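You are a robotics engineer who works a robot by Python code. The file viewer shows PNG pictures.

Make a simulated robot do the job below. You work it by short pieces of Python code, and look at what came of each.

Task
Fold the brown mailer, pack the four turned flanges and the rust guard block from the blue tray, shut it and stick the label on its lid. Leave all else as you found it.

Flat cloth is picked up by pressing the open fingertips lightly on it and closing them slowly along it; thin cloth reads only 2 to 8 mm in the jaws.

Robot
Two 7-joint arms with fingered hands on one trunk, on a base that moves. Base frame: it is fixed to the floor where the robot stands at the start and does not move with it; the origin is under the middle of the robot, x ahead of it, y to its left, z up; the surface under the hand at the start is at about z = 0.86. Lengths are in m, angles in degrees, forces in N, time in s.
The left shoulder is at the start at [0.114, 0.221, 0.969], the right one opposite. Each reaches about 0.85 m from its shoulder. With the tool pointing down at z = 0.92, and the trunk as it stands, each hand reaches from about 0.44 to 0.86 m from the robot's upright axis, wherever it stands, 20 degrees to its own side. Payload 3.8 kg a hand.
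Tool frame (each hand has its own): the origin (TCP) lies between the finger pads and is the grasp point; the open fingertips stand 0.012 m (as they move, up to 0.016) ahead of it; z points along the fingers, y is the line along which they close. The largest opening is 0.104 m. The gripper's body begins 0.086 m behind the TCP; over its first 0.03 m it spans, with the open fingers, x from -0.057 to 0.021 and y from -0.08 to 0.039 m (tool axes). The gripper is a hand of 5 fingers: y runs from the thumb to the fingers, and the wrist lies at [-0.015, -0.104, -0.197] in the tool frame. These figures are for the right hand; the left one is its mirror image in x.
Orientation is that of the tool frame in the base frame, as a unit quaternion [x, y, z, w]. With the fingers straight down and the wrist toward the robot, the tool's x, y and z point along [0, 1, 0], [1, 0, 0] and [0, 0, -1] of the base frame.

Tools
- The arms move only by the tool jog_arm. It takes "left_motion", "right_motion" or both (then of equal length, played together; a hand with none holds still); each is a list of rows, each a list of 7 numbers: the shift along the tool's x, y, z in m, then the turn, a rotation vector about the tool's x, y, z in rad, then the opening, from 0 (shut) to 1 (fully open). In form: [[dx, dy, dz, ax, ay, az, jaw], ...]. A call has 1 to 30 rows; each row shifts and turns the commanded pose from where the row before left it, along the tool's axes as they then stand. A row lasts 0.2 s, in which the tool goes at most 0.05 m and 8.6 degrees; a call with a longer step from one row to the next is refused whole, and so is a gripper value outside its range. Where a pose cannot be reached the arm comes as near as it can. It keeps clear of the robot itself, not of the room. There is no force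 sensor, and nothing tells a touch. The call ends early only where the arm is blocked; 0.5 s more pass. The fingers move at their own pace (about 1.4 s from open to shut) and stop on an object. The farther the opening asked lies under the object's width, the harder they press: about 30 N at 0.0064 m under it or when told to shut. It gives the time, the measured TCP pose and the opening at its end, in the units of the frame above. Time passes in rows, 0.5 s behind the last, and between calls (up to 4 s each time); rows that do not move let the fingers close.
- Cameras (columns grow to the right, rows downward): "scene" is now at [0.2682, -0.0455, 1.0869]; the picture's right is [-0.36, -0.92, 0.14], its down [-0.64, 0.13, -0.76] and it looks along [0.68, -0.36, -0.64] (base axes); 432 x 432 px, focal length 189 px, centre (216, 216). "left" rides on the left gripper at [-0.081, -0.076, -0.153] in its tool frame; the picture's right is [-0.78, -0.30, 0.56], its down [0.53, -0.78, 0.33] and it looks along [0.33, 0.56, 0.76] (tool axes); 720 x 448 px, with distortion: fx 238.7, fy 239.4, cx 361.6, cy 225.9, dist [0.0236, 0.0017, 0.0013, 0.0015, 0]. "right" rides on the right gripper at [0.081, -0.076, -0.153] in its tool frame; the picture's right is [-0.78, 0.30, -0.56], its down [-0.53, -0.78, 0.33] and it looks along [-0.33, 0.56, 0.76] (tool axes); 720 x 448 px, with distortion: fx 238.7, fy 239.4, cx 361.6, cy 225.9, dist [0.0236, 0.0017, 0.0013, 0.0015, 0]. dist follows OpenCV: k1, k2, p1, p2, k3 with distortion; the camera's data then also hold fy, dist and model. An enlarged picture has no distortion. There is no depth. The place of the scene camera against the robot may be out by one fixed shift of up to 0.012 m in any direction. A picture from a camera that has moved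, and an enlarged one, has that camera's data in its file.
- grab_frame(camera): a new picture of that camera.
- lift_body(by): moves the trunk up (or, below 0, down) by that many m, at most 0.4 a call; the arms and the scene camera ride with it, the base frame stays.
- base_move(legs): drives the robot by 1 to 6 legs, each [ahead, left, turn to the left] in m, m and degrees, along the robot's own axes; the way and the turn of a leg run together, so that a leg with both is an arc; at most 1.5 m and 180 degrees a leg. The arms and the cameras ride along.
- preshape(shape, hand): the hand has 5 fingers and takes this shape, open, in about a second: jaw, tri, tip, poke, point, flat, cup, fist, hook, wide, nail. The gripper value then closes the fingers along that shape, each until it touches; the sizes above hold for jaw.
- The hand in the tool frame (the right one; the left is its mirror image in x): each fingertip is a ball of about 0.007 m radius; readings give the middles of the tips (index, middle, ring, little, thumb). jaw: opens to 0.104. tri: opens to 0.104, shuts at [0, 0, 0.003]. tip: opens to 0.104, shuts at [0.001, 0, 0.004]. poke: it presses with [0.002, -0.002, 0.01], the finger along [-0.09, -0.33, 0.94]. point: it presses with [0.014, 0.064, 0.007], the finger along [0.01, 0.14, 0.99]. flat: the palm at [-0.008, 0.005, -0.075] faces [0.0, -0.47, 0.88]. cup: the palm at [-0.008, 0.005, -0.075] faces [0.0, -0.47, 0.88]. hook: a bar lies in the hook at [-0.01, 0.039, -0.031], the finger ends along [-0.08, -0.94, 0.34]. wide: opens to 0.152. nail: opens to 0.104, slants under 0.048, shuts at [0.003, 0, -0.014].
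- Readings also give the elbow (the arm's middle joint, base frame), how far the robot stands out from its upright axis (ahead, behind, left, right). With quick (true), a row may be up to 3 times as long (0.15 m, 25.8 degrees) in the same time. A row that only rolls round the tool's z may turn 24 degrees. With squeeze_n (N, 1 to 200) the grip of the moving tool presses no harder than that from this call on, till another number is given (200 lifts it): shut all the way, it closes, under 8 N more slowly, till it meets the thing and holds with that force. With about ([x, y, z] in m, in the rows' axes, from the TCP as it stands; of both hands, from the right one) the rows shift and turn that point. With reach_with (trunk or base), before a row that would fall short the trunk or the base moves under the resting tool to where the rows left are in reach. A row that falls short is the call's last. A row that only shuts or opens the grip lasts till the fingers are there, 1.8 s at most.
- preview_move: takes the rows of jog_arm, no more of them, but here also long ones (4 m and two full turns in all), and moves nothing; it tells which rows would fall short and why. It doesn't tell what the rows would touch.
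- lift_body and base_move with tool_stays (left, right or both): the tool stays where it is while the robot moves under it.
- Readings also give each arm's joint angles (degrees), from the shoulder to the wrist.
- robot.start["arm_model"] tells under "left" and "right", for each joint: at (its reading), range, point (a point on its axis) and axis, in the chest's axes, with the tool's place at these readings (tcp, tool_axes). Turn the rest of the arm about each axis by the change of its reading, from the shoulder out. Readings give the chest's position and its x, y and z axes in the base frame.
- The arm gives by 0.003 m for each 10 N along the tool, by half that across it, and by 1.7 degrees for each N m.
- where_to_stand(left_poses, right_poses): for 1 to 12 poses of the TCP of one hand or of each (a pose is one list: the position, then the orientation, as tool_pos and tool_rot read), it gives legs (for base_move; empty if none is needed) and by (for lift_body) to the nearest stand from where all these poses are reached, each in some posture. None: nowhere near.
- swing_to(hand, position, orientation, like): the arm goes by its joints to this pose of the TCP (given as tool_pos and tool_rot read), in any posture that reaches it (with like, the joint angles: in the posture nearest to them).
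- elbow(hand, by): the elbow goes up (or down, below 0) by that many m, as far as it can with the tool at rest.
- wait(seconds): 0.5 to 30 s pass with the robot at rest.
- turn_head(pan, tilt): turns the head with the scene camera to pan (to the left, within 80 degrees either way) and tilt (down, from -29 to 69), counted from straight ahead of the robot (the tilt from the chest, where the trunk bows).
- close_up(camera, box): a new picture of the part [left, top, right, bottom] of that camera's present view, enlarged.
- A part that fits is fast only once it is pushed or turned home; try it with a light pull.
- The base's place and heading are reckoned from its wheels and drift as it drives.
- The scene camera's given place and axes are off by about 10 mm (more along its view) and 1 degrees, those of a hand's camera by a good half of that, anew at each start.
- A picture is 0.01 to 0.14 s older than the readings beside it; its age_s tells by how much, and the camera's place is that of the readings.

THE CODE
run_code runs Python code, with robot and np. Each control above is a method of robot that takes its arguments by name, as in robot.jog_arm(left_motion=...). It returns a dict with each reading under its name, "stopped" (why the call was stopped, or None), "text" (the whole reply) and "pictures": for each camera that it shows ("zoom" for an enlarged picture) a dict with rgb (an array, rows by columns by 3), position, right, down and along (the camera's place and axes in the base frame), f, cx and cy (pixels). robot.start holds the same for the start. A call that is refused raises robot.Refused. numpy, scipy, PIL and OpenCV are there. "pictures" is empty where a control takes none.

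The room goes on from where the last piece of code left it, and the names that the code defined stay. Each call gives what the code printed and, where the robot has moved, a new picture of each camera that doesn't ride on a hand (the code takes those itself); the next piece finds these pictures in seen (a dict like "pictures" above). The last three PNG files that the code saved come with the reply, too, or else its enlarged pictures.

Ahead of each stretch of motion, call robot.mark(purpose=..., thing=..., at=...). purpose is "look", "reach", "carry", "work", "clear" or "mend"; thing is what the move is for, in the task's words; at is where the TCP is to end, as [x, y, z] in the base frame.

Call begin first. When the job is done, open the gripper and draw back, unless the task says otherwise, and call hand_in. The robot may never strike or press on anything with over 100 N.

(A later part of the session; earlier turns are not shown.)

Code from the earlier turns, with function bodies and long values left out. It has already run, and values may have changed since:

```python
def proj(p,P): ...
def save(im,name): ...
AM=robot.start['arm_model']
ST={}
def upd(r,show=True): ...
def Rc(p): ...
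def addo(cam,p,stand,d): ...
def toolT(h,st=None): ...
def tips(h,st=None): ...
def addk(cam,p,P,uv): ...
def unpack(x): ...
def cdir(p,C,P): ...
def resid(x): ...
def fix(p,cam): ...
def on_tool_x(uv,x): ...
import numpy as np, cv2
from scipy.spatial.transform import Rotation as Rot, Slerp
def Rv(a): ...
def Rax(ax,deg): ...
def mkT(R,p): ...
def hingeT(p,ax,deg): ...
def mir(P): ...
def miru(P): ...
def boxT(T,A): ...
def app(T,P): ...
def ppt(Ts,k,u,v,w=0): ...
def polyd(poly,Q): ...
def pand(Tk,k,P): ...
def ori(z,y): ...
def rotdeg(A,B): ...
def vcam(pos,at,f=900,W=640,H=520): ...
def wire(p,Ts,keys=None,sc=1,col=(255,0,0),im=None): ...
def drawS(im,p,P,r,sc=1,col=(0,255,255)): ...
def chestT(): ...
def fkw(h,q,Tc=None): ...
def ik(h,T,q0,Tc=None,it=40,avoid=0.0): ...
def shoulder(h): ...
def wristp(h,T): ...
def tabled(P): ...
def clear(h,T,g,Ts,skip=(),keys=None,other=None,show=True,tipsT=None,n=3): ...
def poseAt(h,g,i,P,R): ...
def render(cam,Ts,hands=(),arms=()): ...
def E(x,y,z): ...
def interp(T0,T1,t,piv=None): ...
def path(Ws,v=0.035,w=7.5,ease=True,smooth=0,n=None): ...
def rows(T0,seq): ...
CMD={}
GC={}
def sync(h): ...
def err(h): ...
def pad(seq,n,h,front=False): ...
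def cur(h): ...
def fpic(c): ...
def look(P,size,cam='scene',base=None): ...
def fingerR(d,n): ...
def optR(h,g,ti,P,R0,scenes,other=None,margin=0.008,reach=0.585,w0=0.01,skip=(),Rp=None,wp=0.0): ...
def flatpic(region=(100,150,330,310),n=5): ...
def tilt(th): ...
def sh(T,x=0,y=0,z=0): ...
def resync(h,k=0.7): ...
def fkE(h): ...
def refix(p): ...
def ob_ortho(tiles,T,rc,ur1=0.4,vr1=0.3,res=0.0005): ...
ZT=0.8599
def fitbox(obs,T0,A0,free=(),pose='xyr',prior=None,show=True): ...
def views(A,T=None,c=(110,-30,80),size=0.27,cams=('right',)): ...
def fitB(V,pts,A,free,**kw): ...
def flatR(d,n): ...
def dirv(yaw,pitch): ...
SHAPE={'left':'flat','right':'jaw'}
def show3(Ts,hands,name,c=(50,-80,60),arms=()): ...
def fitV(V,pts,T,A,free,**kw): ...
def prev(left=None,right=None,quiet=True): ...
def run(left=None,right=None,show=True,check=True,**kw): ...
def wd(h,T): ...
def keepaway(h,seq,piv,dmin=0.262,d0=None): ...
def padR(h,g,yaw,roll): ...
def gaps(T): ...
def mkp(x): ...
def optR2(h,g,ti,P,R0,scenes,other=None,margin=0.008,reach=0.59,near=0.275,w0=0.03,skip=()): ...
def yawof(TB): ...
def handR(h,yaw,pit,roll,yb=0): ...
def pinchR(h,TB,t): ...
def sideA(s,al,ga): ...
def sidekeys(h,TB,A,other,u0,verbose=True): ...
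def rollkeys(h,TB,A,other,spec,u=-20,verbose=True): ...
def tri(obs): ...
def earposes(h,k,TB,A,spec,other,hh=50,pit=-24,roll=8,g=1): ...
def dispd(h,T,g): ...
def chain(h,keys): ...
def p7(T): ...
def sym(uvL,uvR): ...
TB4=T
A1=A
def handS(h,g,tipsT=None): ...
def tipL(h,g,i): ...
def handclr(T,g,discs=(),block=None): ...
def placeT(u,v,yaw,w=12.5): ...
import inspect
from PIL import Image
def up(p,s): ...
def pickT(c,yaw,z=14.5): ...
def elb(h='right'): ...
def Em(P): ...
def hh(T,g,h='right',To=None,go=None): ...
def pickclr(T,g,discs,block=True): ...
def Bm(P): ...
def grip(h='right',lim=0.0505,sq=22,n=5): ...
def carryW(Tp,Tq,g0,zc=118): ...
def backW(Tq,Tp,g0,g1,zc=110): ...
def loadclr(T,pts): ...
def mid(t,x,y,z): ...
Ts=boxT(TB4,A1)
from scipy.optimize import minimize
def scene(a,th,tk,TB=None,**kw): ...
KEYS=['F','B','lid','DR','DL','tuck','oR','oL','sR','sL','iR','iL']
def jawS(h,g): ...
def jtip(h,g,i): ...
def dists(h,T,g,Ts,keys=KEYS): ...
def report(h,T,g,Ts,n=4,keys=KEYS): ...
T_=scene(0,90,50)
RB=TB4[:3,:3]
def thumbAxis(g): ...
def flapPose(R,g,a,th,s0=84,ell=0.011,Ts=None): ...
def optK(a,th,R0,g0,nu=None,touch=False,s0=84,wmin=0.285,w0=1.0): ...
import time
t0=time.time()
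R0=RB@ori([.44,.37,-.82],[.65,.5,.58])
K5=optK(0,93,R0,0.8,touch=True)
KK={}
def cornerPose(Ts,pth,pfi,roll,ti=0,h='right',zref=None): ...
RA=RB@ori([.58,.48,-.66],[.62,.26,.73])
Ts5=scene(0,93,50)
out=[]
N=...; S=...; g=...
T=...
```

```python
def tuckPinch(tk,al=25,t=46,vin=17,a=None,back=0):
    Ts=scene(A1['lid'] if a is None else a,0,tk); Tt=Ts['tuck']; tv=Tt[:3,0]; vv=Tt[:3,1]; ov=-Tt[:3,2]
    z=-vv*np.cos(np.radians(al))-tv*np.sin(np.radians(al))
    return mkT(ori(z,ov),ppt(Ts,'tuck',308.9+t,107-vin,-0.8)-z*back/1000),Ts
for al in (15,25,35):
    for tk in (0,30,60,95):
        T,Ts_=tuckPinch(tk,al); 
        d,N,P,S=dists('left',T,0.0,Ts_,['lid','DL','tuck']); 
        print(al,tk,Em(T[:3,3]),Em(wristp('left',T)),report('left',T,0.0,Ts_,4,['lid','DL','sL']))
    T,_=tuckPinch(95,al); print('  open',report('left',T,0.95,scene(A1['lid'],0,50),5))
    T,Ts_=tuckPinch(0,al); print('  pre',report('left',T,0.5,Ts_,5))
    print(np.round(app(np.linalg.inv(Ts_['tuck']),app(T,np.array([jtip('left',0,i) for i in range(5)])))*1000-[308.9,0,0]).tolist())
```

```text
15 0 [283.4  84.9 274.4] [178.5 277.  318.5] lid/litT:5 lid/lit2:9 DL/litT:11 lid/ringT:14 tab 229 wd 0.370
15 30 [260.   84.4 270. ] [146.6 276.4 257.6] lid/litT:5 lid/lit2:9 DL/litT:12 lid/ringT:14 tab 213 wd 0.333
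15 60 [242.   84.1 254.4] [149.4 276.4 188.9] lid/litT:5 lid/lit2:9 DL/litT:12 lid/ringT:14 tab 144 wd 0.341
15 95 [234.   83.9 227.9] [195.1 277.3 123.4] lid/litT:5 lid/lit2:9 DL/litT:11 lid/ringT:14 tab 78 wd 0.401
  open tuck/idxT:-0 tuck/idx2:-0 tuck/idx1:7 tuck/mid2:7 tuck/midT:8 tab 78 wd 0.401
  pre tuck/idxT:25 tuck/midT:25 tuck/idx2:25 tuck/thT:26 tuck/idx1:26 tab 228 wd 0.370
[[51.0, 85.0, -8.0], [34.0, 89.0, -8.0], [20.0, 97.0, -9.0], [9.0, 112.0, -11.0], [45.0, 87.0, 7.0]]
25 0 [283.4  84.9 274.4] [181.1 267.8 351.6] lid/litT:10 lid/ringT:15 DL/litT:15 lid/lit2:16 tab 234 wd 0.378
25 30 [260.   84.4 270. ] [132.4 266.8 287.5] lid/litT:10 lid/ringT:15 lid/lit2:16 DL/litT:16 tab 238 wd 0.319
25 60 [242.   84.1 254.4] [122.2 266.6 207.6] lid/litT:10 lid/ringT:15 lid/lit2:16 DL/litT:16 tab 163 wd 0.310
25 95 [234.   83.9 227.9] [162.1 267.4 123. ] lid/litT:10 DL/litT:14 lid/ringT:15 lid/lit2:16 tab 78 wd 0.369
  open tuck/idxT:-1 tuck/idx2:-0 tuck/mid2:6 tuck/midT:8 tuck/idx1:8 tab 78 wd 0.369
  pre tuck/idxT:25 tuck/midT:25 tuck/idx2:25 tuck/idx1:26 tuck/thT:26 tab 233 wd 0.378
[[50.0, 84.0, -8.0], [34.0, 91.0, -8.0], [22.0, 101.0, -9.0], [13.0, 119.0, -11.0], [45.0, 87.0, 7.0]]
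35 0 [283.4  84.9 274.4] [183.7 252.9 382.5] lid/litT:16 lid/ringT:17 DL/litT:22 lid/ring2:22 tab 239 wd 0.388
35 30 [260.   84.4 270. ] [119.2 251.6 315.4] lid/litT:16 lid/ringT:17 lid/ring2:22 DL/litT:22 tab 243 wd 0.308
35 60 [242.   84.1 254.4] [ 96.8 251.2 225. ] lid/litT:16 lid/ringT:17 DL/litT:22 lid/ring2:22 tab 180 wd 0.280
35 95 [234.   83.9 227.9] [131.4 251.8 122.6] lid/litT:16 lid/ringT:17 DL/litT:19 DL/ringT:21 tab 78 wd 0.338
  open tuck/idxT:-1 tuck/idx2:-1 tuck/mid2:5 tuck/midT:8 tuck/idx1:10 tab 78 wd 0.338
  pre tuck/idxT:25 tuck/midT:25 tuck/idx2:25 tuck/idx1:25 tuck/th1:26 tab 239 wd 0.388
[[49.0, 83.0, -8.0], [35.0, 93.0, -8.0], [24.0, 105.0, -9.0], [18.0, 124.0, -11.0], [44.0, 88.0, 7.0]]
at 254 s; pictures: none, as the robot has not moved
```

```python
MB=TB4@np.diag([1,-1,1,1.])@np.linalg.inv(TB4)
def mirror(T,TB=None):
    TB=TB4 if TB is None else TB
    return TB@np.diag([1,-1,1,1.])@np.linalg.inv(TB)@T@np.diag([-1,1,1,1.])
RA=RB@ori([.64,.53,-.56],[.6,.12,.79]); GA=0.62
K0,n0=flapPose(RA,GA,A1['lid'],0,86,ell=0.014); print(n0,report('right',K0,GA,scene(A1['lid'],0,50)))
def bsh(T,u=0,v=0,w=0):
    T=T.copy(); T[:3,3]+=RB@np.array([u,v,w])/1000; return T
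SBr=bsh(K0,u=4,v=-32); print(report('right',SBr,1.0,scene(A1['lid'],0,0)))
K5,G5=cornerPose(Ts5,ppt(Ts5,'DR',155+88,-112.2-46,-8.6),ppt(Ts5,'lid',274,-82,-8.6),56); print(G5,np.round(RB.T@K5[:3,:3],2).T,report('right',K5,G5,Ts5,6))
def lidrot(T,a0,a1): return scene(a1,0,0)['lid']@np.linalg.inv(scene(a0,0,0)['lid'])@T
K8=lidrot(K5,0,47); print(report('right',K8,G5,scene(47,92,50),6),Em(wristp('right',K8)))
# right hand out of the box
Tq=CMD['right']
Wr=[(Tq,0.8),(sh(Tq,z=70),0.8),(mkT(interp(Tq,SBr,0.2)[:3,:3],E(170,-50,140)),0.8),(mkT(interp(Tq,SBr,0.7)[:3,:3],E(185,-190,170)),0.9),(bsh(SBr,u=-45,v=-12),1.0),(SBr,1.0)]
sr=path(Wr,v=0.04,smooth=2)
TP0,_=tuckPinch(0,22); TPpre,_=tuckPinch(0,22,back=45)
Tl=CMD['left']
Wl=[(Tl,0.5),(mkT(interp(Tl,TPpre,0.45)[:3,:3],E(185,205,225)),0.45),(mkT(interp(Tl,TPpre,0.9)[:3,:3],E(255,160,300)),0.4),(TPpre,0.4)]
sl=path(Wl,v=0.04,smooth=2); n=max(len(sl),len(sr)); print(len(sl),len(sr))
sl=path(Wl,v=0.04,smooth=2,n=n); sr=path(Wr,v=0.04,smooth=2,n=n)
Ts=boxT(TB4,A1)
for (T,g),(U,k) in zip(sr,sl): print(round(handclr(T,g)),round(wd('right',T),3),'|',report('left',U,k,Ts,2),hh(T,g,'right',U,k)[0])
fold=[(tuckPinch(t,22)[0],0.0) for t in (0,24,48,72,95)]
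def pv(h,seq):
    r=robot.preview_move(**{h+'_motion':rows(CMD[h],seq)}); print(h,r['text'][:600] if 'every row is in reach' not in r['text'] else 'ok'); return r
pv('left',sl[::2]+fold+[(sh(fold[-1][0],y=70,z=10),0.9),(mirror(SBr),0.7),(mirror(K0),0.6),(mirror(flapPose(RA,GA,2,45,86)[0]),0.6),(mirror(K5),G5),(mirror(lidrot(K5,0,25)),G5),(mirror(K8),G5)])
r=pv('right',sr[::2]+[(K0,0.6),(flapPose(RA,GA,2,45,86)[0],0.6),(K5,G5),(lidrot(K5,0,25),G5),(K8,G5)])
print(elb('left'))
```

```text
31.859654806273408 DR/th2:-0 DR/th1:2 DR/thT:8 DR/th0:19 tab 153 wd 0.330
DR/thT:28 DR/th2:30 DR/th1:36 DR/th0:47 tab 138 wd 0.343
0.5518556761395486 [[-0.53  0.32  0.79]
 [ 0.81  0.46  0.36]
 [-0.25  0.83 -0.5 ]] lid/idxT:-0 DR/thT:0 lid/idx2:2 lid/idx1:5 DR/idx1:6 DR/th2:7 tab 157 wd 0.424
DR/thT:-1 lid/idxT:-0 lid/idx2:2 lid/idx1:5 DR/th2:6 DR/idx1:6 tab 96 wd 0.344 [ 135.9 -327.   148. ]
17 12
24 0.326 | oL/midT:83 sL/midT:83 tab 111 wd 0.382 153
26 0.323 | DL/lit1:74 DL/lit0:74 tab 124 wd 0.393 151
28 0.31 | DL/lit1:66 DL/lit2:66 tab 138 wd 0.401 160
33 0.29 | DL/lit1:59 DL/lit2:59 tab 152 wd 0.408 179
41 0.273 | DL/lit2:54 DL/litT:54 tab 166 wd 0.414 196
47 0.259 | DL/litT:49 DL/lit2:50 tab 181 wd 0.418 211
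42 0.242 | DL/litT:46 DL/lit2:48 tab 195 wd 0.420 233
46 0.229 | DL/litT:45 DL/ringT:47 tab 208 wd 0.421 254
42 0.226 | DL/ringT:44 DL/litT:44 tab 220 wd 0.421 273
35 0.228 | DL/ringT:44 DL/litT:46 tab 231 wd 0.419 292
29 0.233 | DL/ringT:45 DL/litT:48 tab 238 wd 0.417 311
12 0.25 | DL/ringT:48 DL/litT:51 tab 244 wd 0.413 321
10 0.268 | tuck/idxT:52 DL/ringT:52 tab 249 wd 0.409 328
23 0.287 | tuck/idxT:43 tuck/midT:48 tab 252 wd 0.403 333
44 0.31 | tuck/idxT:39 tuck/midT:42 tab 256 wd 0.398 337
32 0.332 | tuck/idxT:31 tuck/midT:32 tab 253 wd 0.393 324
29 0.343 | tuck/idxT:29 tuck/midT:30 tab 248 wd 0.390 311
left ok
right right hand would fall short: row 4, 5, 6, 7 (row 4: joint 4 at its end (1 is at the shoulder); short by 0.012 m and 2.0 degrees; another posture of the arm reaches the last pose; with reach_with the robot looks for a place from which the rows are in reach)
right fingertips at the last pose, as now bent (base frame): [[0.576, -0.233, 1.028], [0.591, -0.242, 1.026], [0.559, -0.32, 1.023], [0.566, -0.331, 1.022], [0.551, -0.268, 0.96]]
[-88. 449. 116.]
at 254 s; pictures: scene
```

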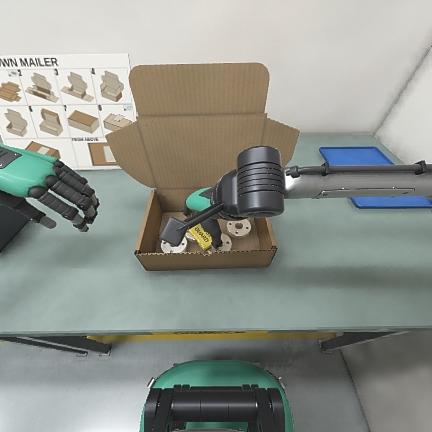

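```python
q0=np.array(ST['left_joint angles'],float)
o=ik('left',CMD['left'],q0); print(o); print(fkw('left',q0))
```

```text
(array([  33.1886,   57.6443,    1.4189,  116.7168,  112.2989, -103.1729,  -51.0879]), np.float64(2.076908742258375e-05))
(array([[ 0.9282, -0.37  , -0.0401,  0.6078],
       [-0.3722, -0.9229, -0.0994,  0.0818],
       [-0.0002,  0.1072, -0.9943,  0.9754],
       [ 0.    ,  0.    ,  0.    ,  1.    ]]), array([[0.2807, 0.0779, 1.1103],
       [0.2996, 0.1443, 1.1102],
       [0.337 , 0.2104, 1.0667],
       [0.4505, 0.3579, 0.977 ],
       [0.5359, 0.3163, 1.0305],
       [0.6683, 0.1923, 1.1603],
       [0.6542, 0.1574, 1.1202]]), array([[-0.2759, -0.9612,  0.0002],
       [ 0.8904, -0.2555,  0.3767],
       [-0.427 , -0.7557,  0.4965],
       [ 0.1842, -0.6103, -0.7705],
       [-0.5935,  0.5558, -0.5821],
       [-0.795 , -0.2921,  0.5317],
       [ 0.2547,  0.6347,  0.7296]]))
at 254 s; pictures: none, as the robot has not moved
```

```python
def armtrace(h,seq,step=1,q=None):
    q=np.array(ST[h+'_joint angles'],float) if q is None else q
    for i,(T,g) in enumerate(seq):
        q,e=ik(h,T,q)
        if i%step==0 or i==len(seq)-1: print(i,np.round(q).astype(int),'%.4f'%e,'elbow',Em(fkw(h,q)[1][3]),'wrist',Em(wristp(h,T)))
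    return q
fold=[(tuckPinch(t,22)[0],0.0) for t in np.linspace(0,95,9)]
rest=path([(fold[-1][0],0.9),(sh(fold[-1][0],y=70,z=10),0.9),(mirror(SBr),0.7),(mirror(K0),0.6),(mirror(flapPose(RA,GA,2,45,86)[0]),0.6),(mirror(K5),G5),(mirror(lidrot(K5,0,25)),G5),(mirror(K8),G5)])
armtrace('left',sl+fold+rest,4)
Ry=Rax([0,0,1],14)@Tq[:3,:3]; Tm=mkT(Ry,E(182,-62,146))
Wr=[(Tq,0.8),(sh(Tq,z=72),0.8),(Tm,0.8),(mkT(interp(Tm,SBr,0.25)[:3,:3],E(200,-205,175)),0.9),(mkT(interp(Tm,SBr,0.65)[:3,:3],E(255,-262,190)),1.0),(SBr,1.0)]
sr=path(Wr,v=0.04,smooth=2); print(len(sr),[(round(handclr(T,g)),round(wd('right',T),3)) for T,g in sr])
armtrace('right',sr+path([(SBr,1),(K0,0.6),(flapPose(RA,GA,2,45,86)[0],0.6),(K5,G5),(lidrot(K5,0,25),G5),(K8,G5)]),4)
r=pv('right',sr[::2]+[(K0,0.6),(flapPose(RA,GA,2,45,86)[0],0.6),(K5,G5),(lidrot(K5,0,25),G5),(K8,G5)])
```

```text
0 [  35   58    1  115  113 -103  -48] 0.0000 elbow [-85.3 449.  119.6] wrist [169.3 353.4 305.4]
4 [ 42  57  -1 108 119 -96 -23] 0.0000 elbow [-67.8 447.7 131.2] wrist [186.7 381.8 329.8]
8 [ 45  59  -2 106 120 -84   2] 0.0000 elbow [-64.9 451.3 141.8] wrist [186.2 390.8 346.5]
12 [ 48  62  -6 109 114 -69  32] 0.0000 elbow [-66.2 457.7 156.3] wrist [178.3 370.9 359.7]
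16 [ 57  61 -19 114  97 -57  67] 0.0000 elbow [-48.8 453.7 168.5] wrist [180.7 312.9 358.6]
20 [ 32  66 -12 130  84 -19  48] 0.0000 elbow [-103.9  466.6  144.6] wrist [132.3 270.2 264.7]
24 [ 15  16   6 122 121 -45 -57] 0.0000 elbow [-127.8  287.5  -26.3] wrist [152.3 270.6 146.9]
28 [ 17  16  16 114 130 -59 -67] 0.0000 elbow [-116.9  289.9  -23.3] wrist [166.6 343.4 136.1]
32 [  9  36  14 123 107 -32 -39] 0.0001 elbow [-152.3  379.2   17. ] wrist [132.4 345.  180.1]
36 [ 11  47   7 133  52 -30  20] 0.0000 elbow [-145.2  420.    55.5] wrist [111.7 290.1 216.7]
40 [ 12  58   7 132  82 -33  16] 0.0000 elbow [-143.5  452.8  100.2] wrist [115.2 299.4 235.7]
44 [ 34  53 -10 113 111 -53   5] 0.0000 elbow [-77.1 431.1  95.5] wrist [198.2 313.7 234.1]
48 [ 21  48  -2 119 116 -52 -18] 0.0000 elbow [-111.2  418.    61.9] wrist [168.5 311.5 200.5]
52 [  5  36   9 126 117 -55 -51] 0.0000 elbow [-170.7  376.3   13.6] wrist [123.1 310.6 148. ]
15 [(25, np.float64(0.325)), (30, np.float64(0.324)), (39, np.float64(0.32)), (39, np.float64(0.318)), (39, np.float64(0.313)), (37, np.float64(0.31)), (31, np.float64(0.309)), (24, np.float64(0.31)), (12, np.float64(0.315)), (12, np.float64(0.32)), (20, np.float64(0.326)), (35, np.float64(0.33)), (52, np.float64(0.335)), (39, np.float64(0.339)), (29, np.float64(0.343))]
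0 [ 99  39 -90 128  58 -69  58] 0.0000 elbow [  63.3 -403.2  244.5] wrist [101.1 -75.7 244.9]
4 [105  61 -78 131  84 -63  28] 0.0000 elbow [ -14.6 -480.8  270. ] wrist [ 116.4 -185.4  335.3]
8 [ 99  90 -74 131 102 -43   0] 0.0000 elbow [-152.8 -531.3  257.9] wrist [ 108.1 -341.   324.8]
12 [ 93  93 -82 126 101  -7   0] 0.0001 elbow [-165.3 -532.3  252.3] wrist [ 125.2 -376.1  251.9]
16 [ 97  83 -93 126 147  13 -47] 0.0000 elbow [-119.2 -526.3  245.5] wrist [ 142.6 -327.8  216.4]
20 [102  88 -97 137 164  15 -60] 0.0014 elbow [-141.9 -530.2  247.8] wrist [  94.5 -301.6  224. ]
24 [ 120   78 -113  121  164  -15  -38] 0.0002 elbow [ -96.9 -520.1  268. ] wrist [ 167.7 -325.3  239.3]
28 [ 91  71 -84 110 164 -35 -35] 0.0002 elbow [ -59.4 -506.2  233.1] wrist [ 216.1 -325.4  219.6]
32 [ 36  74 -35 122 164 -31 -71] 0.0002 elbow [-117.  -515.2  173. ] wrist [ 153.5 -326.6  172. ]
34 [ 19  70 -21 124 164 -33 -86] 0.0002 elbow [-137.8 -511.   148. ] wrist [ 135.9 -327.   148. ]
right ok
at 254 s; pictures: scene
```

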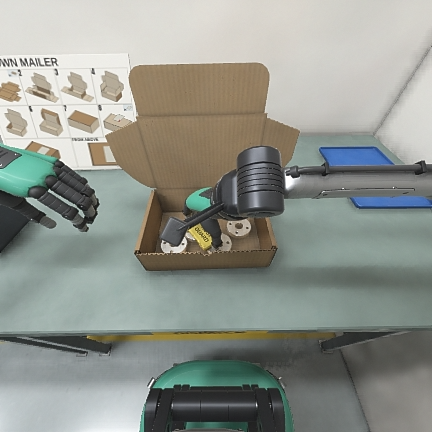

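```python
robot.mark(purpose='clear',thing='rust guard block',at=[float(x) for x in sh(CMD['right'],z=70)[:3,3]])
r=run(right=[(CMD['right'],0.80)],check=False,show=False); print(ST['right_grip_width'])
assert ST['right_grip_width']>0.075
n=17; sl=path(Wl,v=0.04,smooth=2,n=n); sr=path(Wr,v=0.04,smooth=2,n=n)
robot.mark(purpose='reach',thing='tuck flap of the lid',at=[float(x) for x in TP0[:3,3]])
r=run(left=sl,right=sr); print(elb('left'),elb('right'))
r=upd(robot.preshape(shape='jaw',hand='right'),show=False); SHAPE['right']='jaw'; GC['right']=1.0; err('right')
V=views(A1,T=TB4,c=(240,-7,150),size=0.3,cams=('left','right'))
```

```text
0.0815
every row is in reach
left off(E mm) [-0.  -0.7 -2.3] rot(E deg) [ 0.3 -0.2  0.1] grip 0.0419 [57.7, 62.9, -20.4, 114.1, 98.2, -55.7, 67.1]
right off(E mm) [ 0.2  1.  -0.2] rot(E deg) [-0.1  0.1  0.3] grip 0.0986 [19.8, 63.5, -5.9, 124.1, 58.2, -16.4, 25.2]
[-53. 460. 177.] [-131. -500.  125.]
at 263 s; pictures: scene, a.png, b.png, c.png
```

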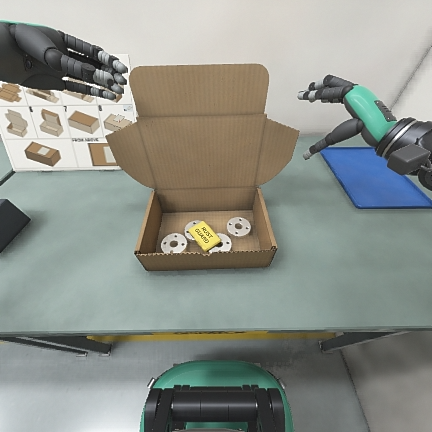

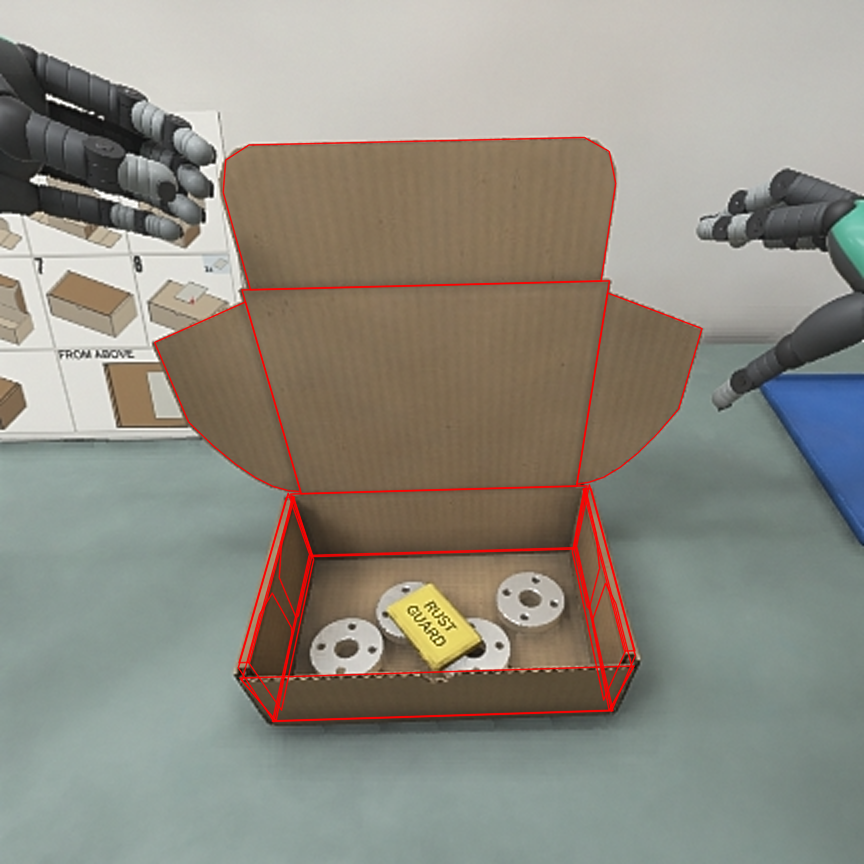

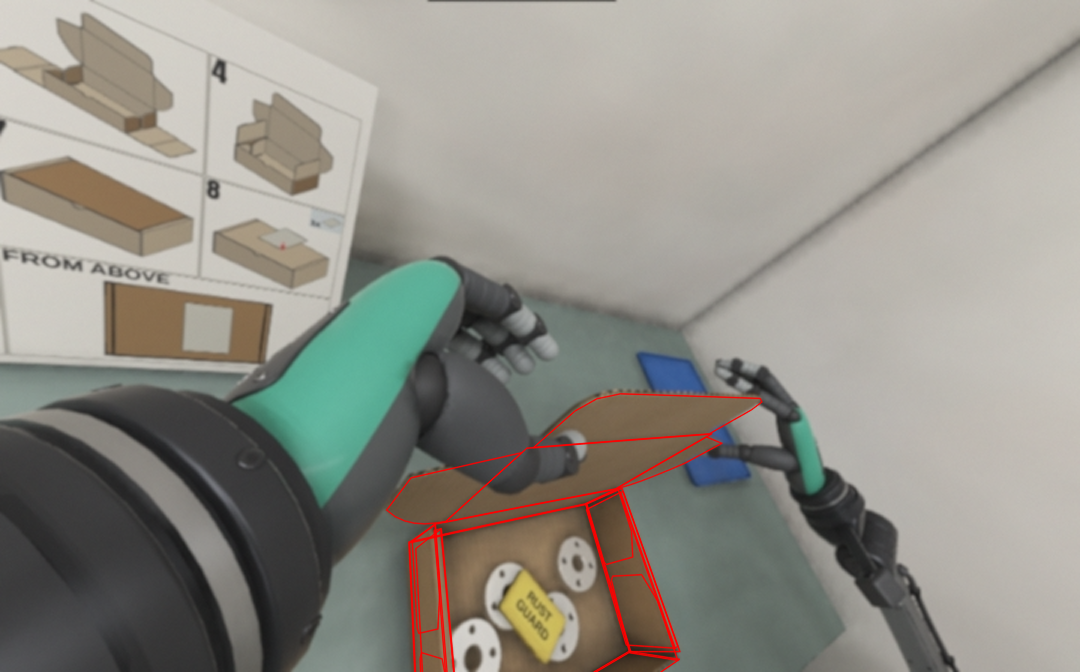

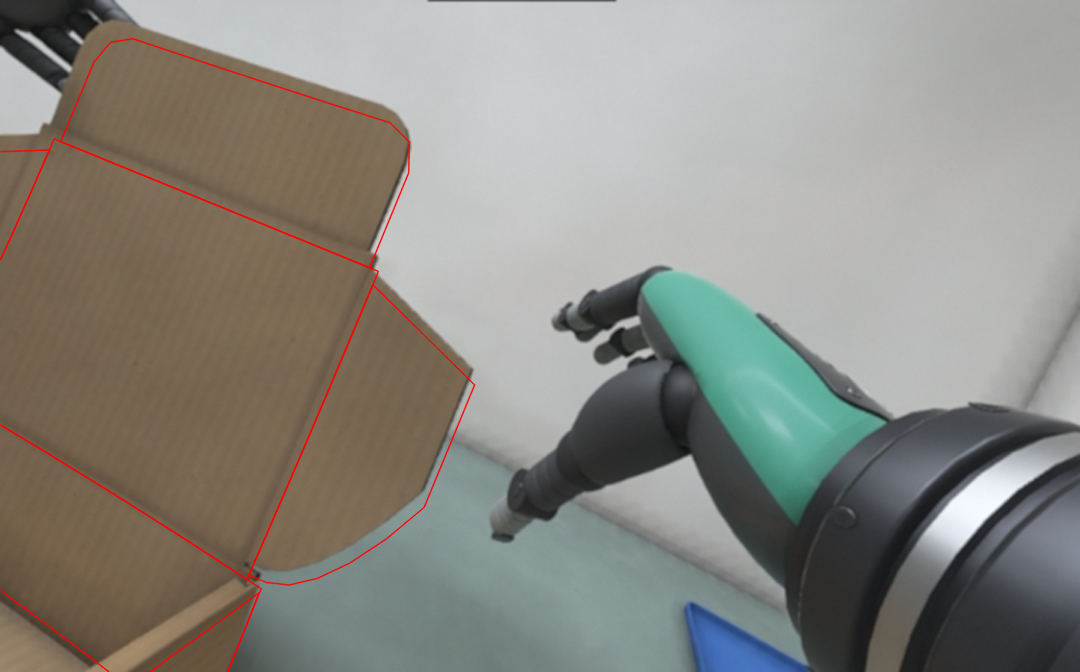

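```python
print(err('right')); print(err('left')); print(ST['chest position'],ST['robot x, y, heading'])
p=fpic('right'); Ts=boxT(TB4,A1); im=wire(p,Ts,sc=1.5)
im=Image.fromarray(im); from PIL import ImageDraw; dr=ImageDraw.Draw(im)
for P in tips('right'):
    uv=np.array(proj(p,P)).ravel()[:2]*1.5; dr.ellipse([uv[0]-4,uv[1]-4,uv[0]+4,uv[1]+4],outline=(0,255,0))
im.save('b.png')
z=look(tips('right')[4]+[0,0.02,0.03],0.14); im=Image.fromarray(wire(z,Ts,sc=2)); dr=ImageDraw.Draw(im)
for P in tips('right'):
    uv=np.array(proj(z,P)).ravel()[:2]*2; dr.ellipse([uv[0]-4,uv[1]-4,uv[0]+4,uv[1]+4],outline=(0,255,0))
im.save('a.png')
pl=fpic('left'); z=look(tips('right')[4]+[0,0.02,0.03],0.12,cam='left'); im=Image.fromarray(wire(z,Ts,sc=1.5)); dr=ImageDraw.Draw(im)
for P in tips('right'):
    uv=np.array(proj(z,P)).ravel()[:2]*1.5; dr.ellipse([uv[0]-4,uv[1]-4,uv[0]+4,uv[1]+4],outline=(0,255,0))
im.save('c.png')
```

```text
right off(E mm) [ 0.5  1.1 -0.4] rot(E deg) [-0.  -0.   0.1]
left off(E mm) [ 0.1 -0.7 -2.4] rot(E deg) [ 0.3 -0.2  0.1]
[0.2007, -0.0583, 1.1195] [0.1789, -0.0529, -16.1]
at 263 s; pictures: b.png, a.png, c.png
```

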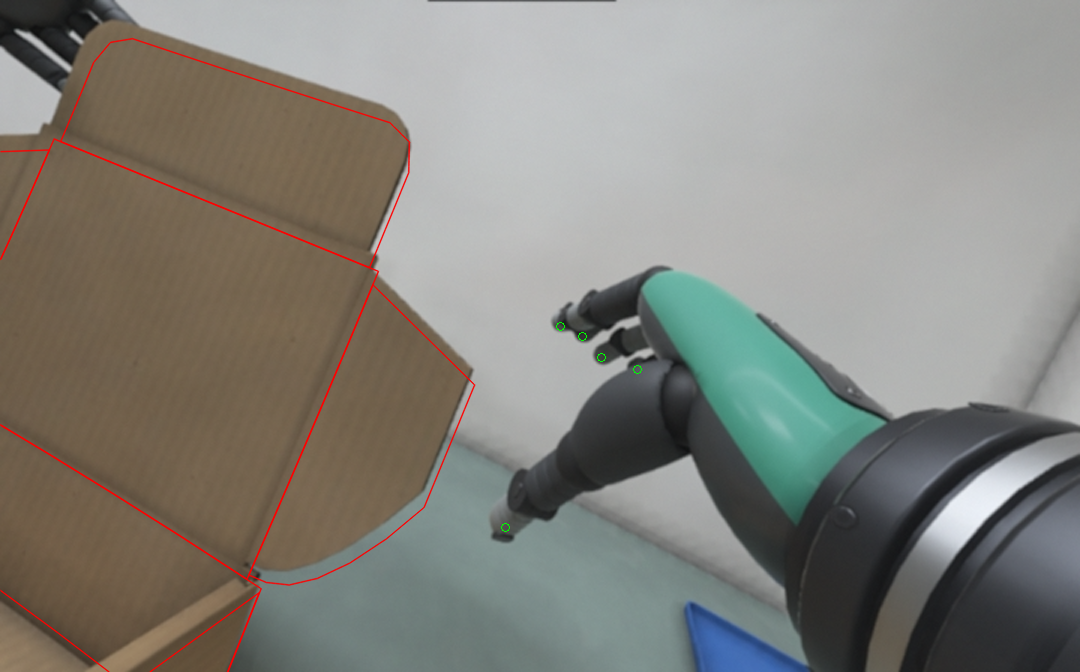

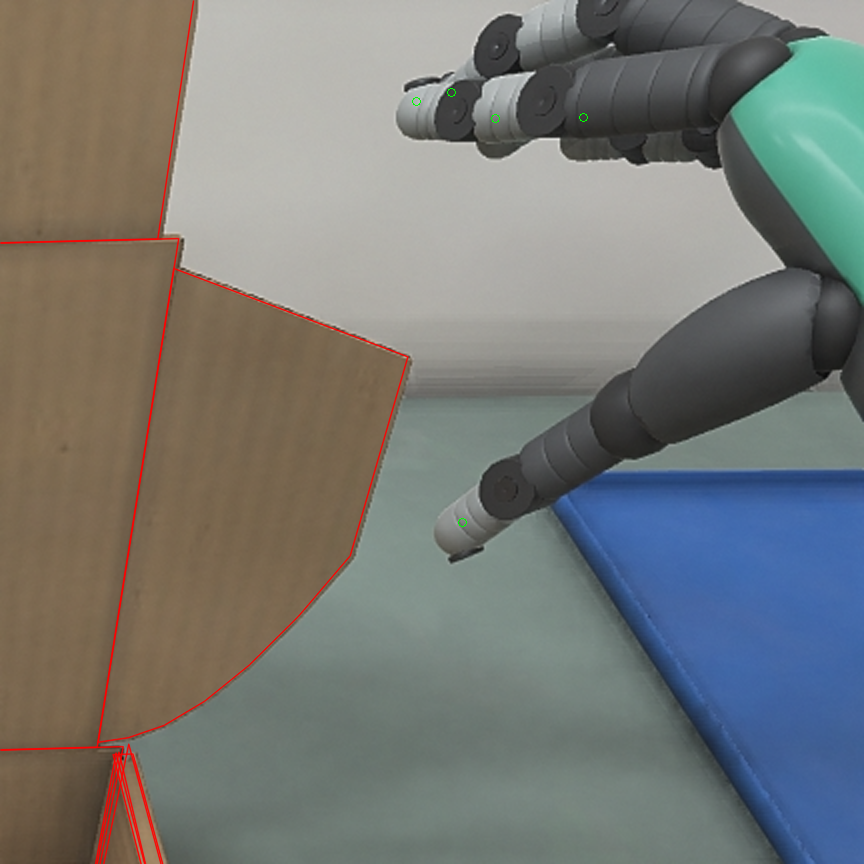

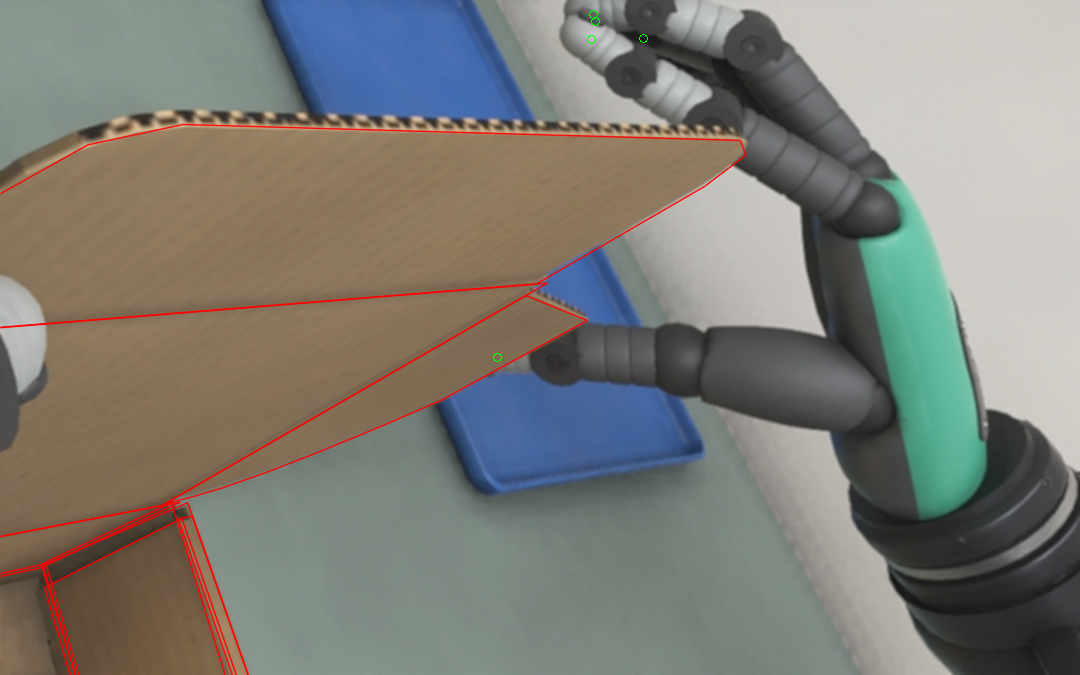

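```python
seq=[(tuckPinch(0,22,back=b)[0],g) for b,g in ((32,0.33),(17,0.27),(5,0.22),(0,0.2))]
r=run(left=seq,show=False)
grip('left',lim=0.003,sq=18,n=2); print(err('left'))
print(np.round(app(np.linalg.inv(Ts['tuck']),tips('left'))*1000-[308.9,0,0],1))
z=look(TP0[:3,3],0.07,cam='left'); save(wire(z,Ts,sc=1.3),'b.png'); z=look(TP0[:3,3],0.1); save(wire(z,Ts,sc=2),'a.png')
```

```text
every row is in reach
0.0 265.9 | 
left off(E mm) [-0.2  0.2 -0.5] rot(E deg) [ 0.3 -0.3 -0. ]
[[ 49.1  83.5  -5.5]
 [ 34.1  90.4  -5.9]
 [ 20.3 100.   -4. ]
 [ 10.8 117.1  -2.8]
 [ 44.6  87.7   6.5]]
at 266 s; pictures: scene, b.png, a.png
```

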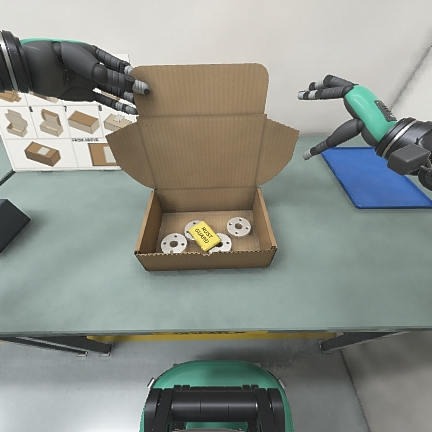

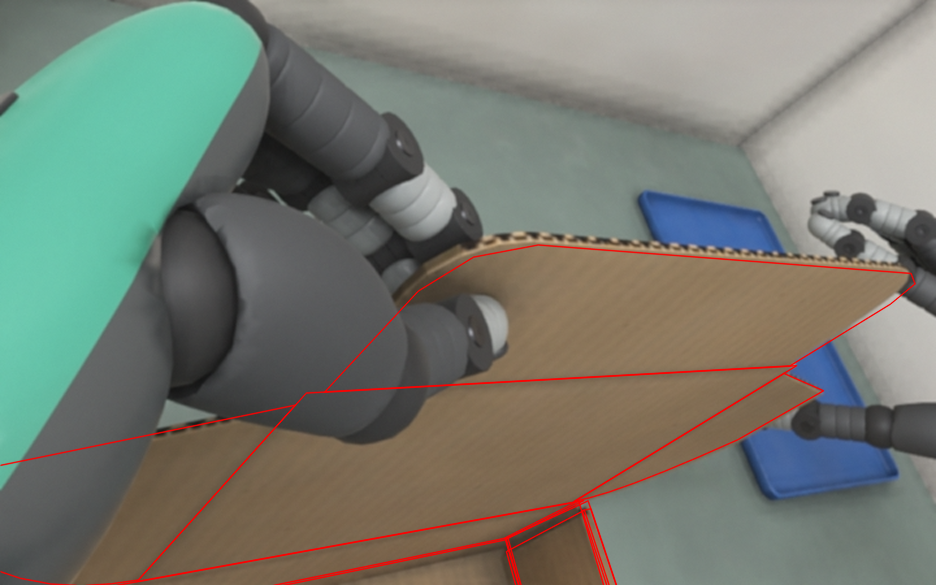

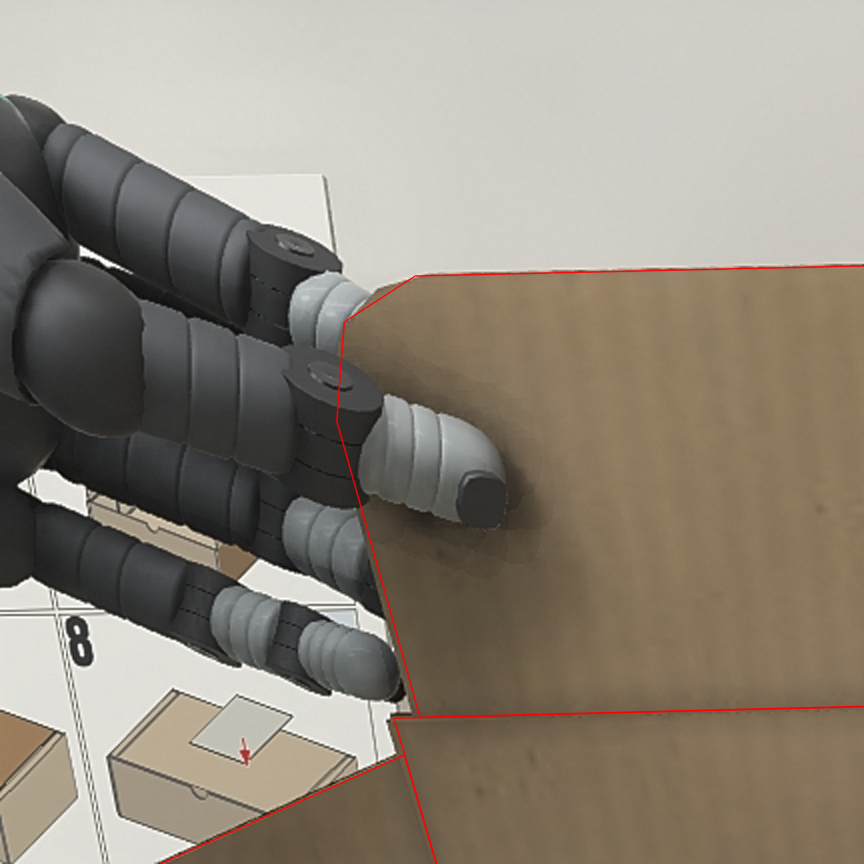

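```python
robot.mark(purpose='work',thing='fold the tuck flap',at=[float(x) for x in tuckPinch(95,22)[0][:3,3]])
seq=[(tuckPinch(t,22)[0],0.0) for t in (3,9,16,24,32,40,48,55)]
r=run(left=seq); print(elb('left'))
A2=dict(A1,tuck=55)
V=views(A2,T=TB4,c=(240,-7,170),size=0.3,cams=('left','right'))
```

```text
every row is in reach
left off(E mm) [-3.1  1.2  3.2] rot(E deg) [-0.2 -0.3  0.4] grip 0.0 [17.2, 50.2, -1.9, 131.2, 104.0, -16.7, -0.4]
right off(E mm) [0.9 0.2 0.5] rot(E deg) [-0.1  0.   0.3] grip 0.1027 [19.9, 63.5, -6.0, 124.1, 58.3, -16.4, 25.2]
[-124.  425.   71.]
at 268 s; pictures: scene, a.png, b.png, c.png
```

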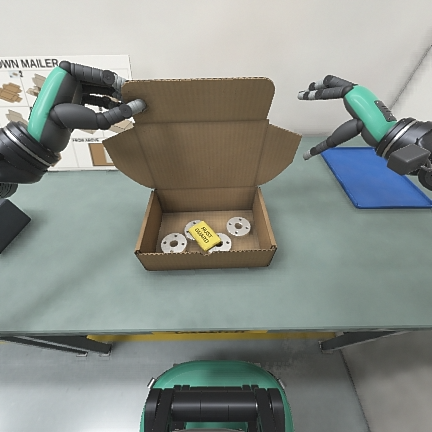

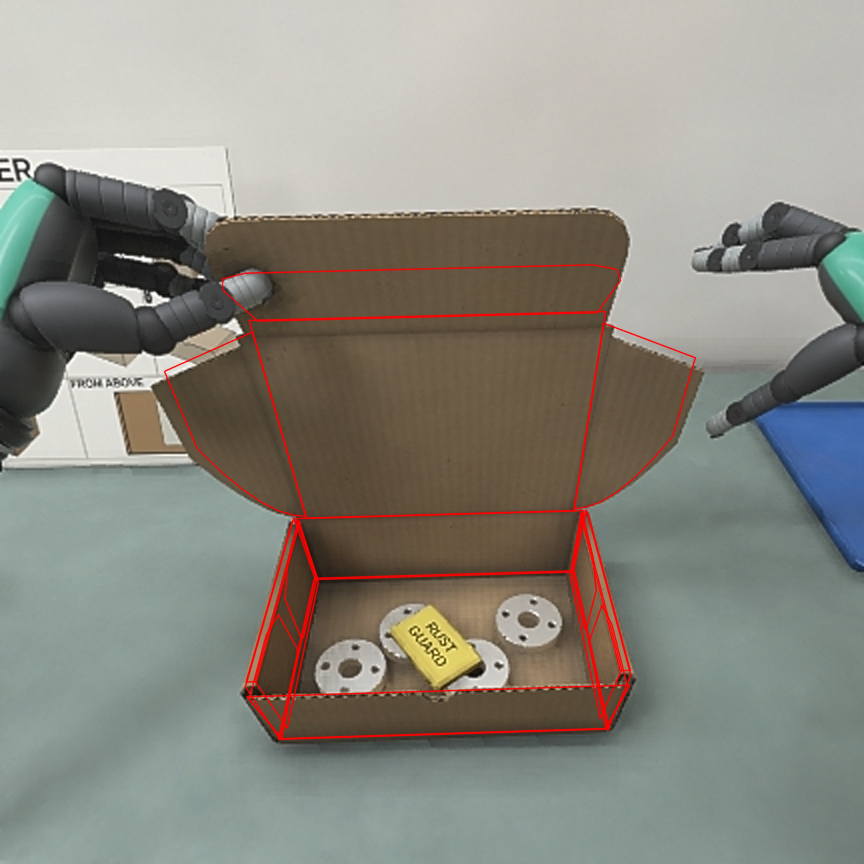

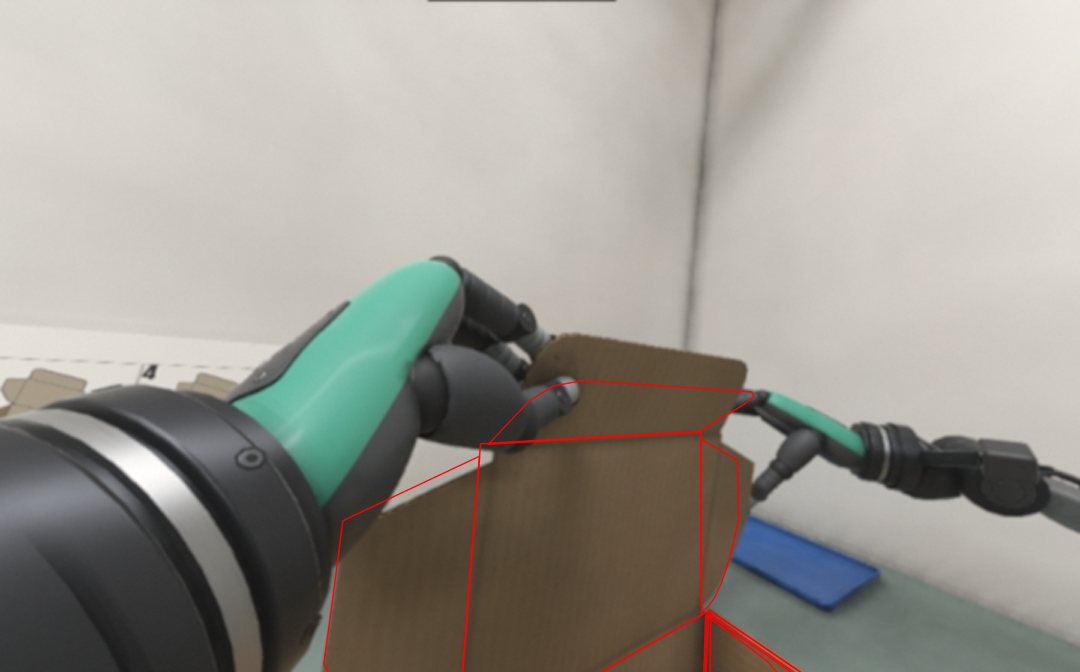

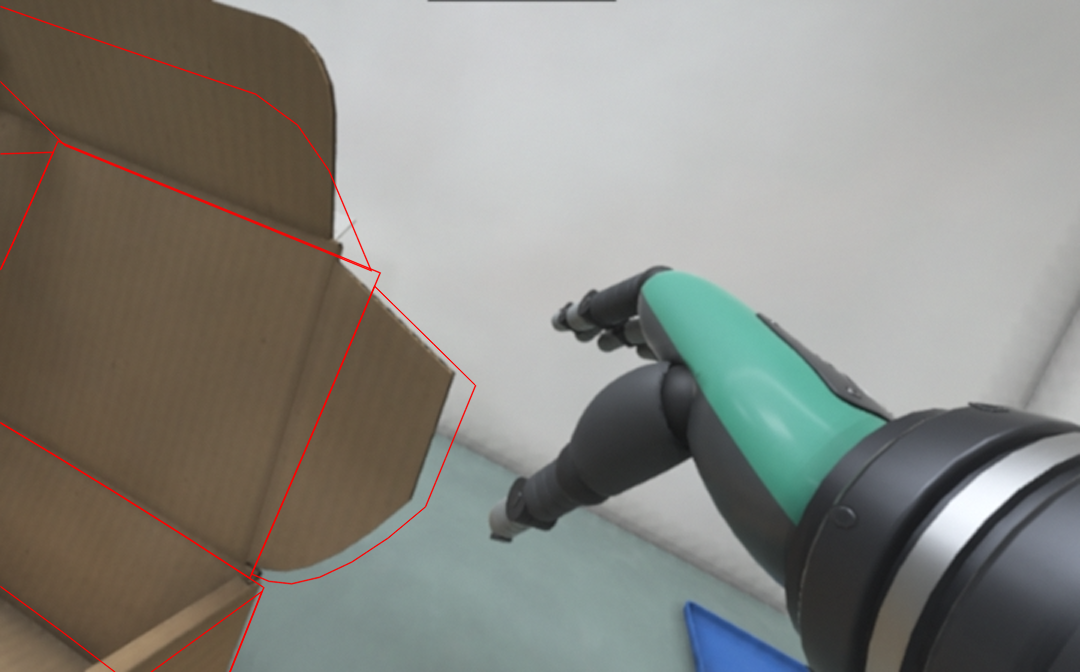

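```python
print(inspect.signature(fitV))
pts=[('scene',(152,386),('DL',278.8,178)),('scene',(704,370),('DR',278.8,-178)),('scene',(610,326),('lid',308.9,-112.2)),('scene',(420,213),('tuck',378,0)),('left',(343,520),('DL',278.8,178))][:4]
def fitA(obs,A,free,TB=None,x0=None):
    """obs: (pic,scale,(px,py),(panel,u,v)) ; angles only"""
    from scipy.optimize import least_squares
    def res(x):
        B=dict(A); B.update(zip(free,x)); T_=boxT(TB4 if TB is None else TB,B)
        return np.concatenate([(np.array(proj(p,ppt(T_,*q))).ravel()[:2]*s-np.array(uv)) for p,s,uv,q in obs])
    r=least_squares(res,x0 or [A.get(k,0) for k in free]); B=dict(A); B.update(zip(free,r.x)); print({k:round(B[k],1) for k in free},np.round(r.fun)); return B
A2=fitA([(V['scene'],2,uv,q) for c,uv,q in pts]+[(V['left'],1.5,(567,334),('tuck',378,87)),(V['left'],1.5,(494,449),('lid',308.9,112.2))],dict(A1,tuck=30),['lid','tuck'])
T2_=boxT(TB4,A2); print(np.round(app(np.linalg.inv(T2_['tuck']),tips('left'))*1000-[308.9,0,0],1)); print(ST['left_fingertips'])
z=look(toolT('left')[:3,3],0.08); save(wire(z,T2_,sc=2),'a.png'); z=look(toolT('left')[:3,3],0.08,cam='left'); save(wire(z,T2_,sc=1.3),'b.png')
```

```text
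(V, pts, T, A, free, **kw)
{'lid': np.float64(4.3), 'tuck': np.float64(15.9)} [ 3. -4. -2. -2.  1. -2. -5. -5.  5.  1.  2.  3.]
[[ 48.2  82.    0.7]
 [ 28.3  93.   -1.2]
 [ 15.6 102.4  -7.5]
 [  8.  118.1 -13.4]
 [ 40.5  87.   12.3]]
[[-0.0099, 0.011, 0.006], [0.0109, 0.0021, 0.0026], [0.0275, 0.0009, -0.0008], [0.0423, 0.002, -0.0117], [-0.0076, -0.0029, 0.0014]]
at 268 s; pictures: a.png, b.png
```

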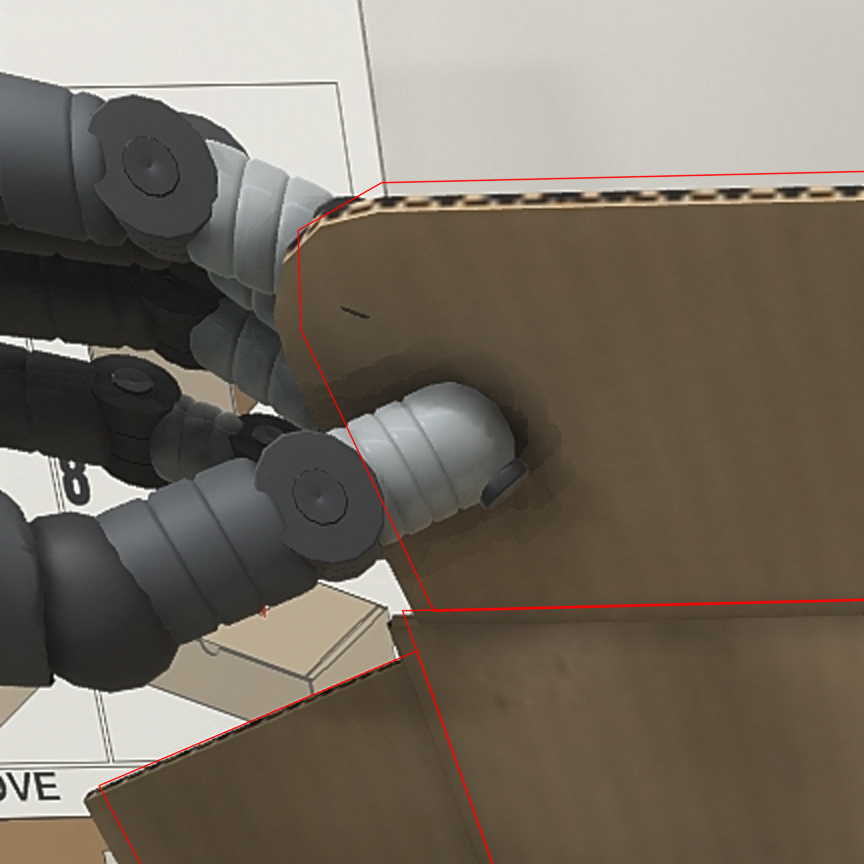

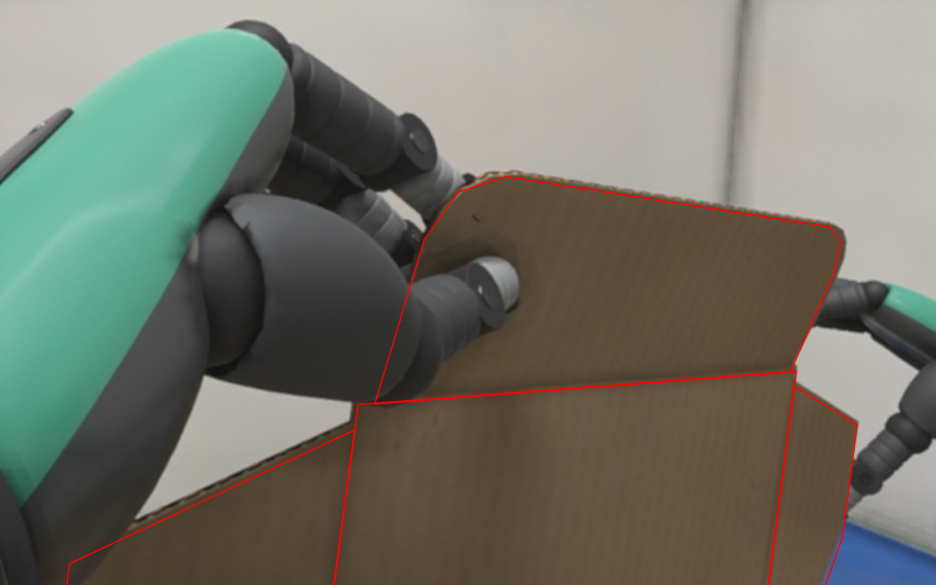

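```python
seq=[(tuckPinch(t,22)[0],0.0) for t in (55,59,65,72,79,85,90)]
r=run(left=seq,squeeze_n=30); print(elb('left')); print(ST['left_fingertips'])
A2=dict(A1,tuck=75,lid=0)
V=views(A2,T=TB4,c=(240,-7,170),size=0.3,cams=('left','right'))
```

```text
every row is in reach
STOPPED: stopped in row 7 (left hand): the arm was blocked; the commanded pose is now the measured one
t: 270.1
left_tool_pos: [0.6592, -0.0808, 1.1036]
left_tool_rot: [0.714, 0.082, 0.018, 0.696]
left_grip_width: 0.0
left_shape: jaw
left_fingertips: [[-0.0072, 0.0133, 0.0069], [0.0142, 0.0055, 0.0041], [0.0266, 0.0004, -0.0015], [0.0423, 0.002, -0.0117], [-0.0086, 0.0016, 0.0002]]
left_joint angles: [15.0, 12.7, 6.7, 121.4, 122.3, -48.6, -62.9]
left_elbow: [0.3685, 0.1943, 0.8287]
right_tool_pos: [0.6678, -0.3902, 1.0537]
right_tool_rot: [0.577, 0.668, 0.428, 0.191]
right_grip_width: 0.1027
right_shape: jaw
right_fingertips: [[0.0059, 0.0555, 0.0042], [-0.0112, 0.0592, 0.0045], [-0.028, 0.0598, -0.0001], [-0.0427, 0.0568, -0.0193], [0.0001, -0.0603, 0.0027]]
right_joint angles: [19.9, 63.5, -5.9, 124.1, 58.3, -16.5, 25.2]
right_elbow: [0.1545, -0.5451, 0.9844]
left joints allow a turn about the tool's z of: [150.0, -40.0]
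trunk travel left (down, up): [-0.193, 0.263]
robot x, y, heading: [0.1787, -0.0528, -16.1]
stands out: [0.625, 0.377, 0.35, 0.561]
chest position: [0.1988, -0.0568, 1.1197]
chest axes: [[0.9458, -0.2712, -0.1787], [0.2757, 0.9612, 0.0004], [0.1717, -0.0497, 0.9839]]
head pan, tilt: [0.0, 38.1]
stopped in row 7 (left hand): the arm was blocked; the commanded pose is now the measured one
Traceback (most recent call last):
  File "code134", line 2, in <module>
    r=run(left=seq,squeeze_n=30); print(elb('left')); print(ST['left_fingertips'])
  File "code51", line 12, in run
    r=_run0(left,right,show,**kw)
RuntimeError: stopped
at 270 s; pictures: scene
```

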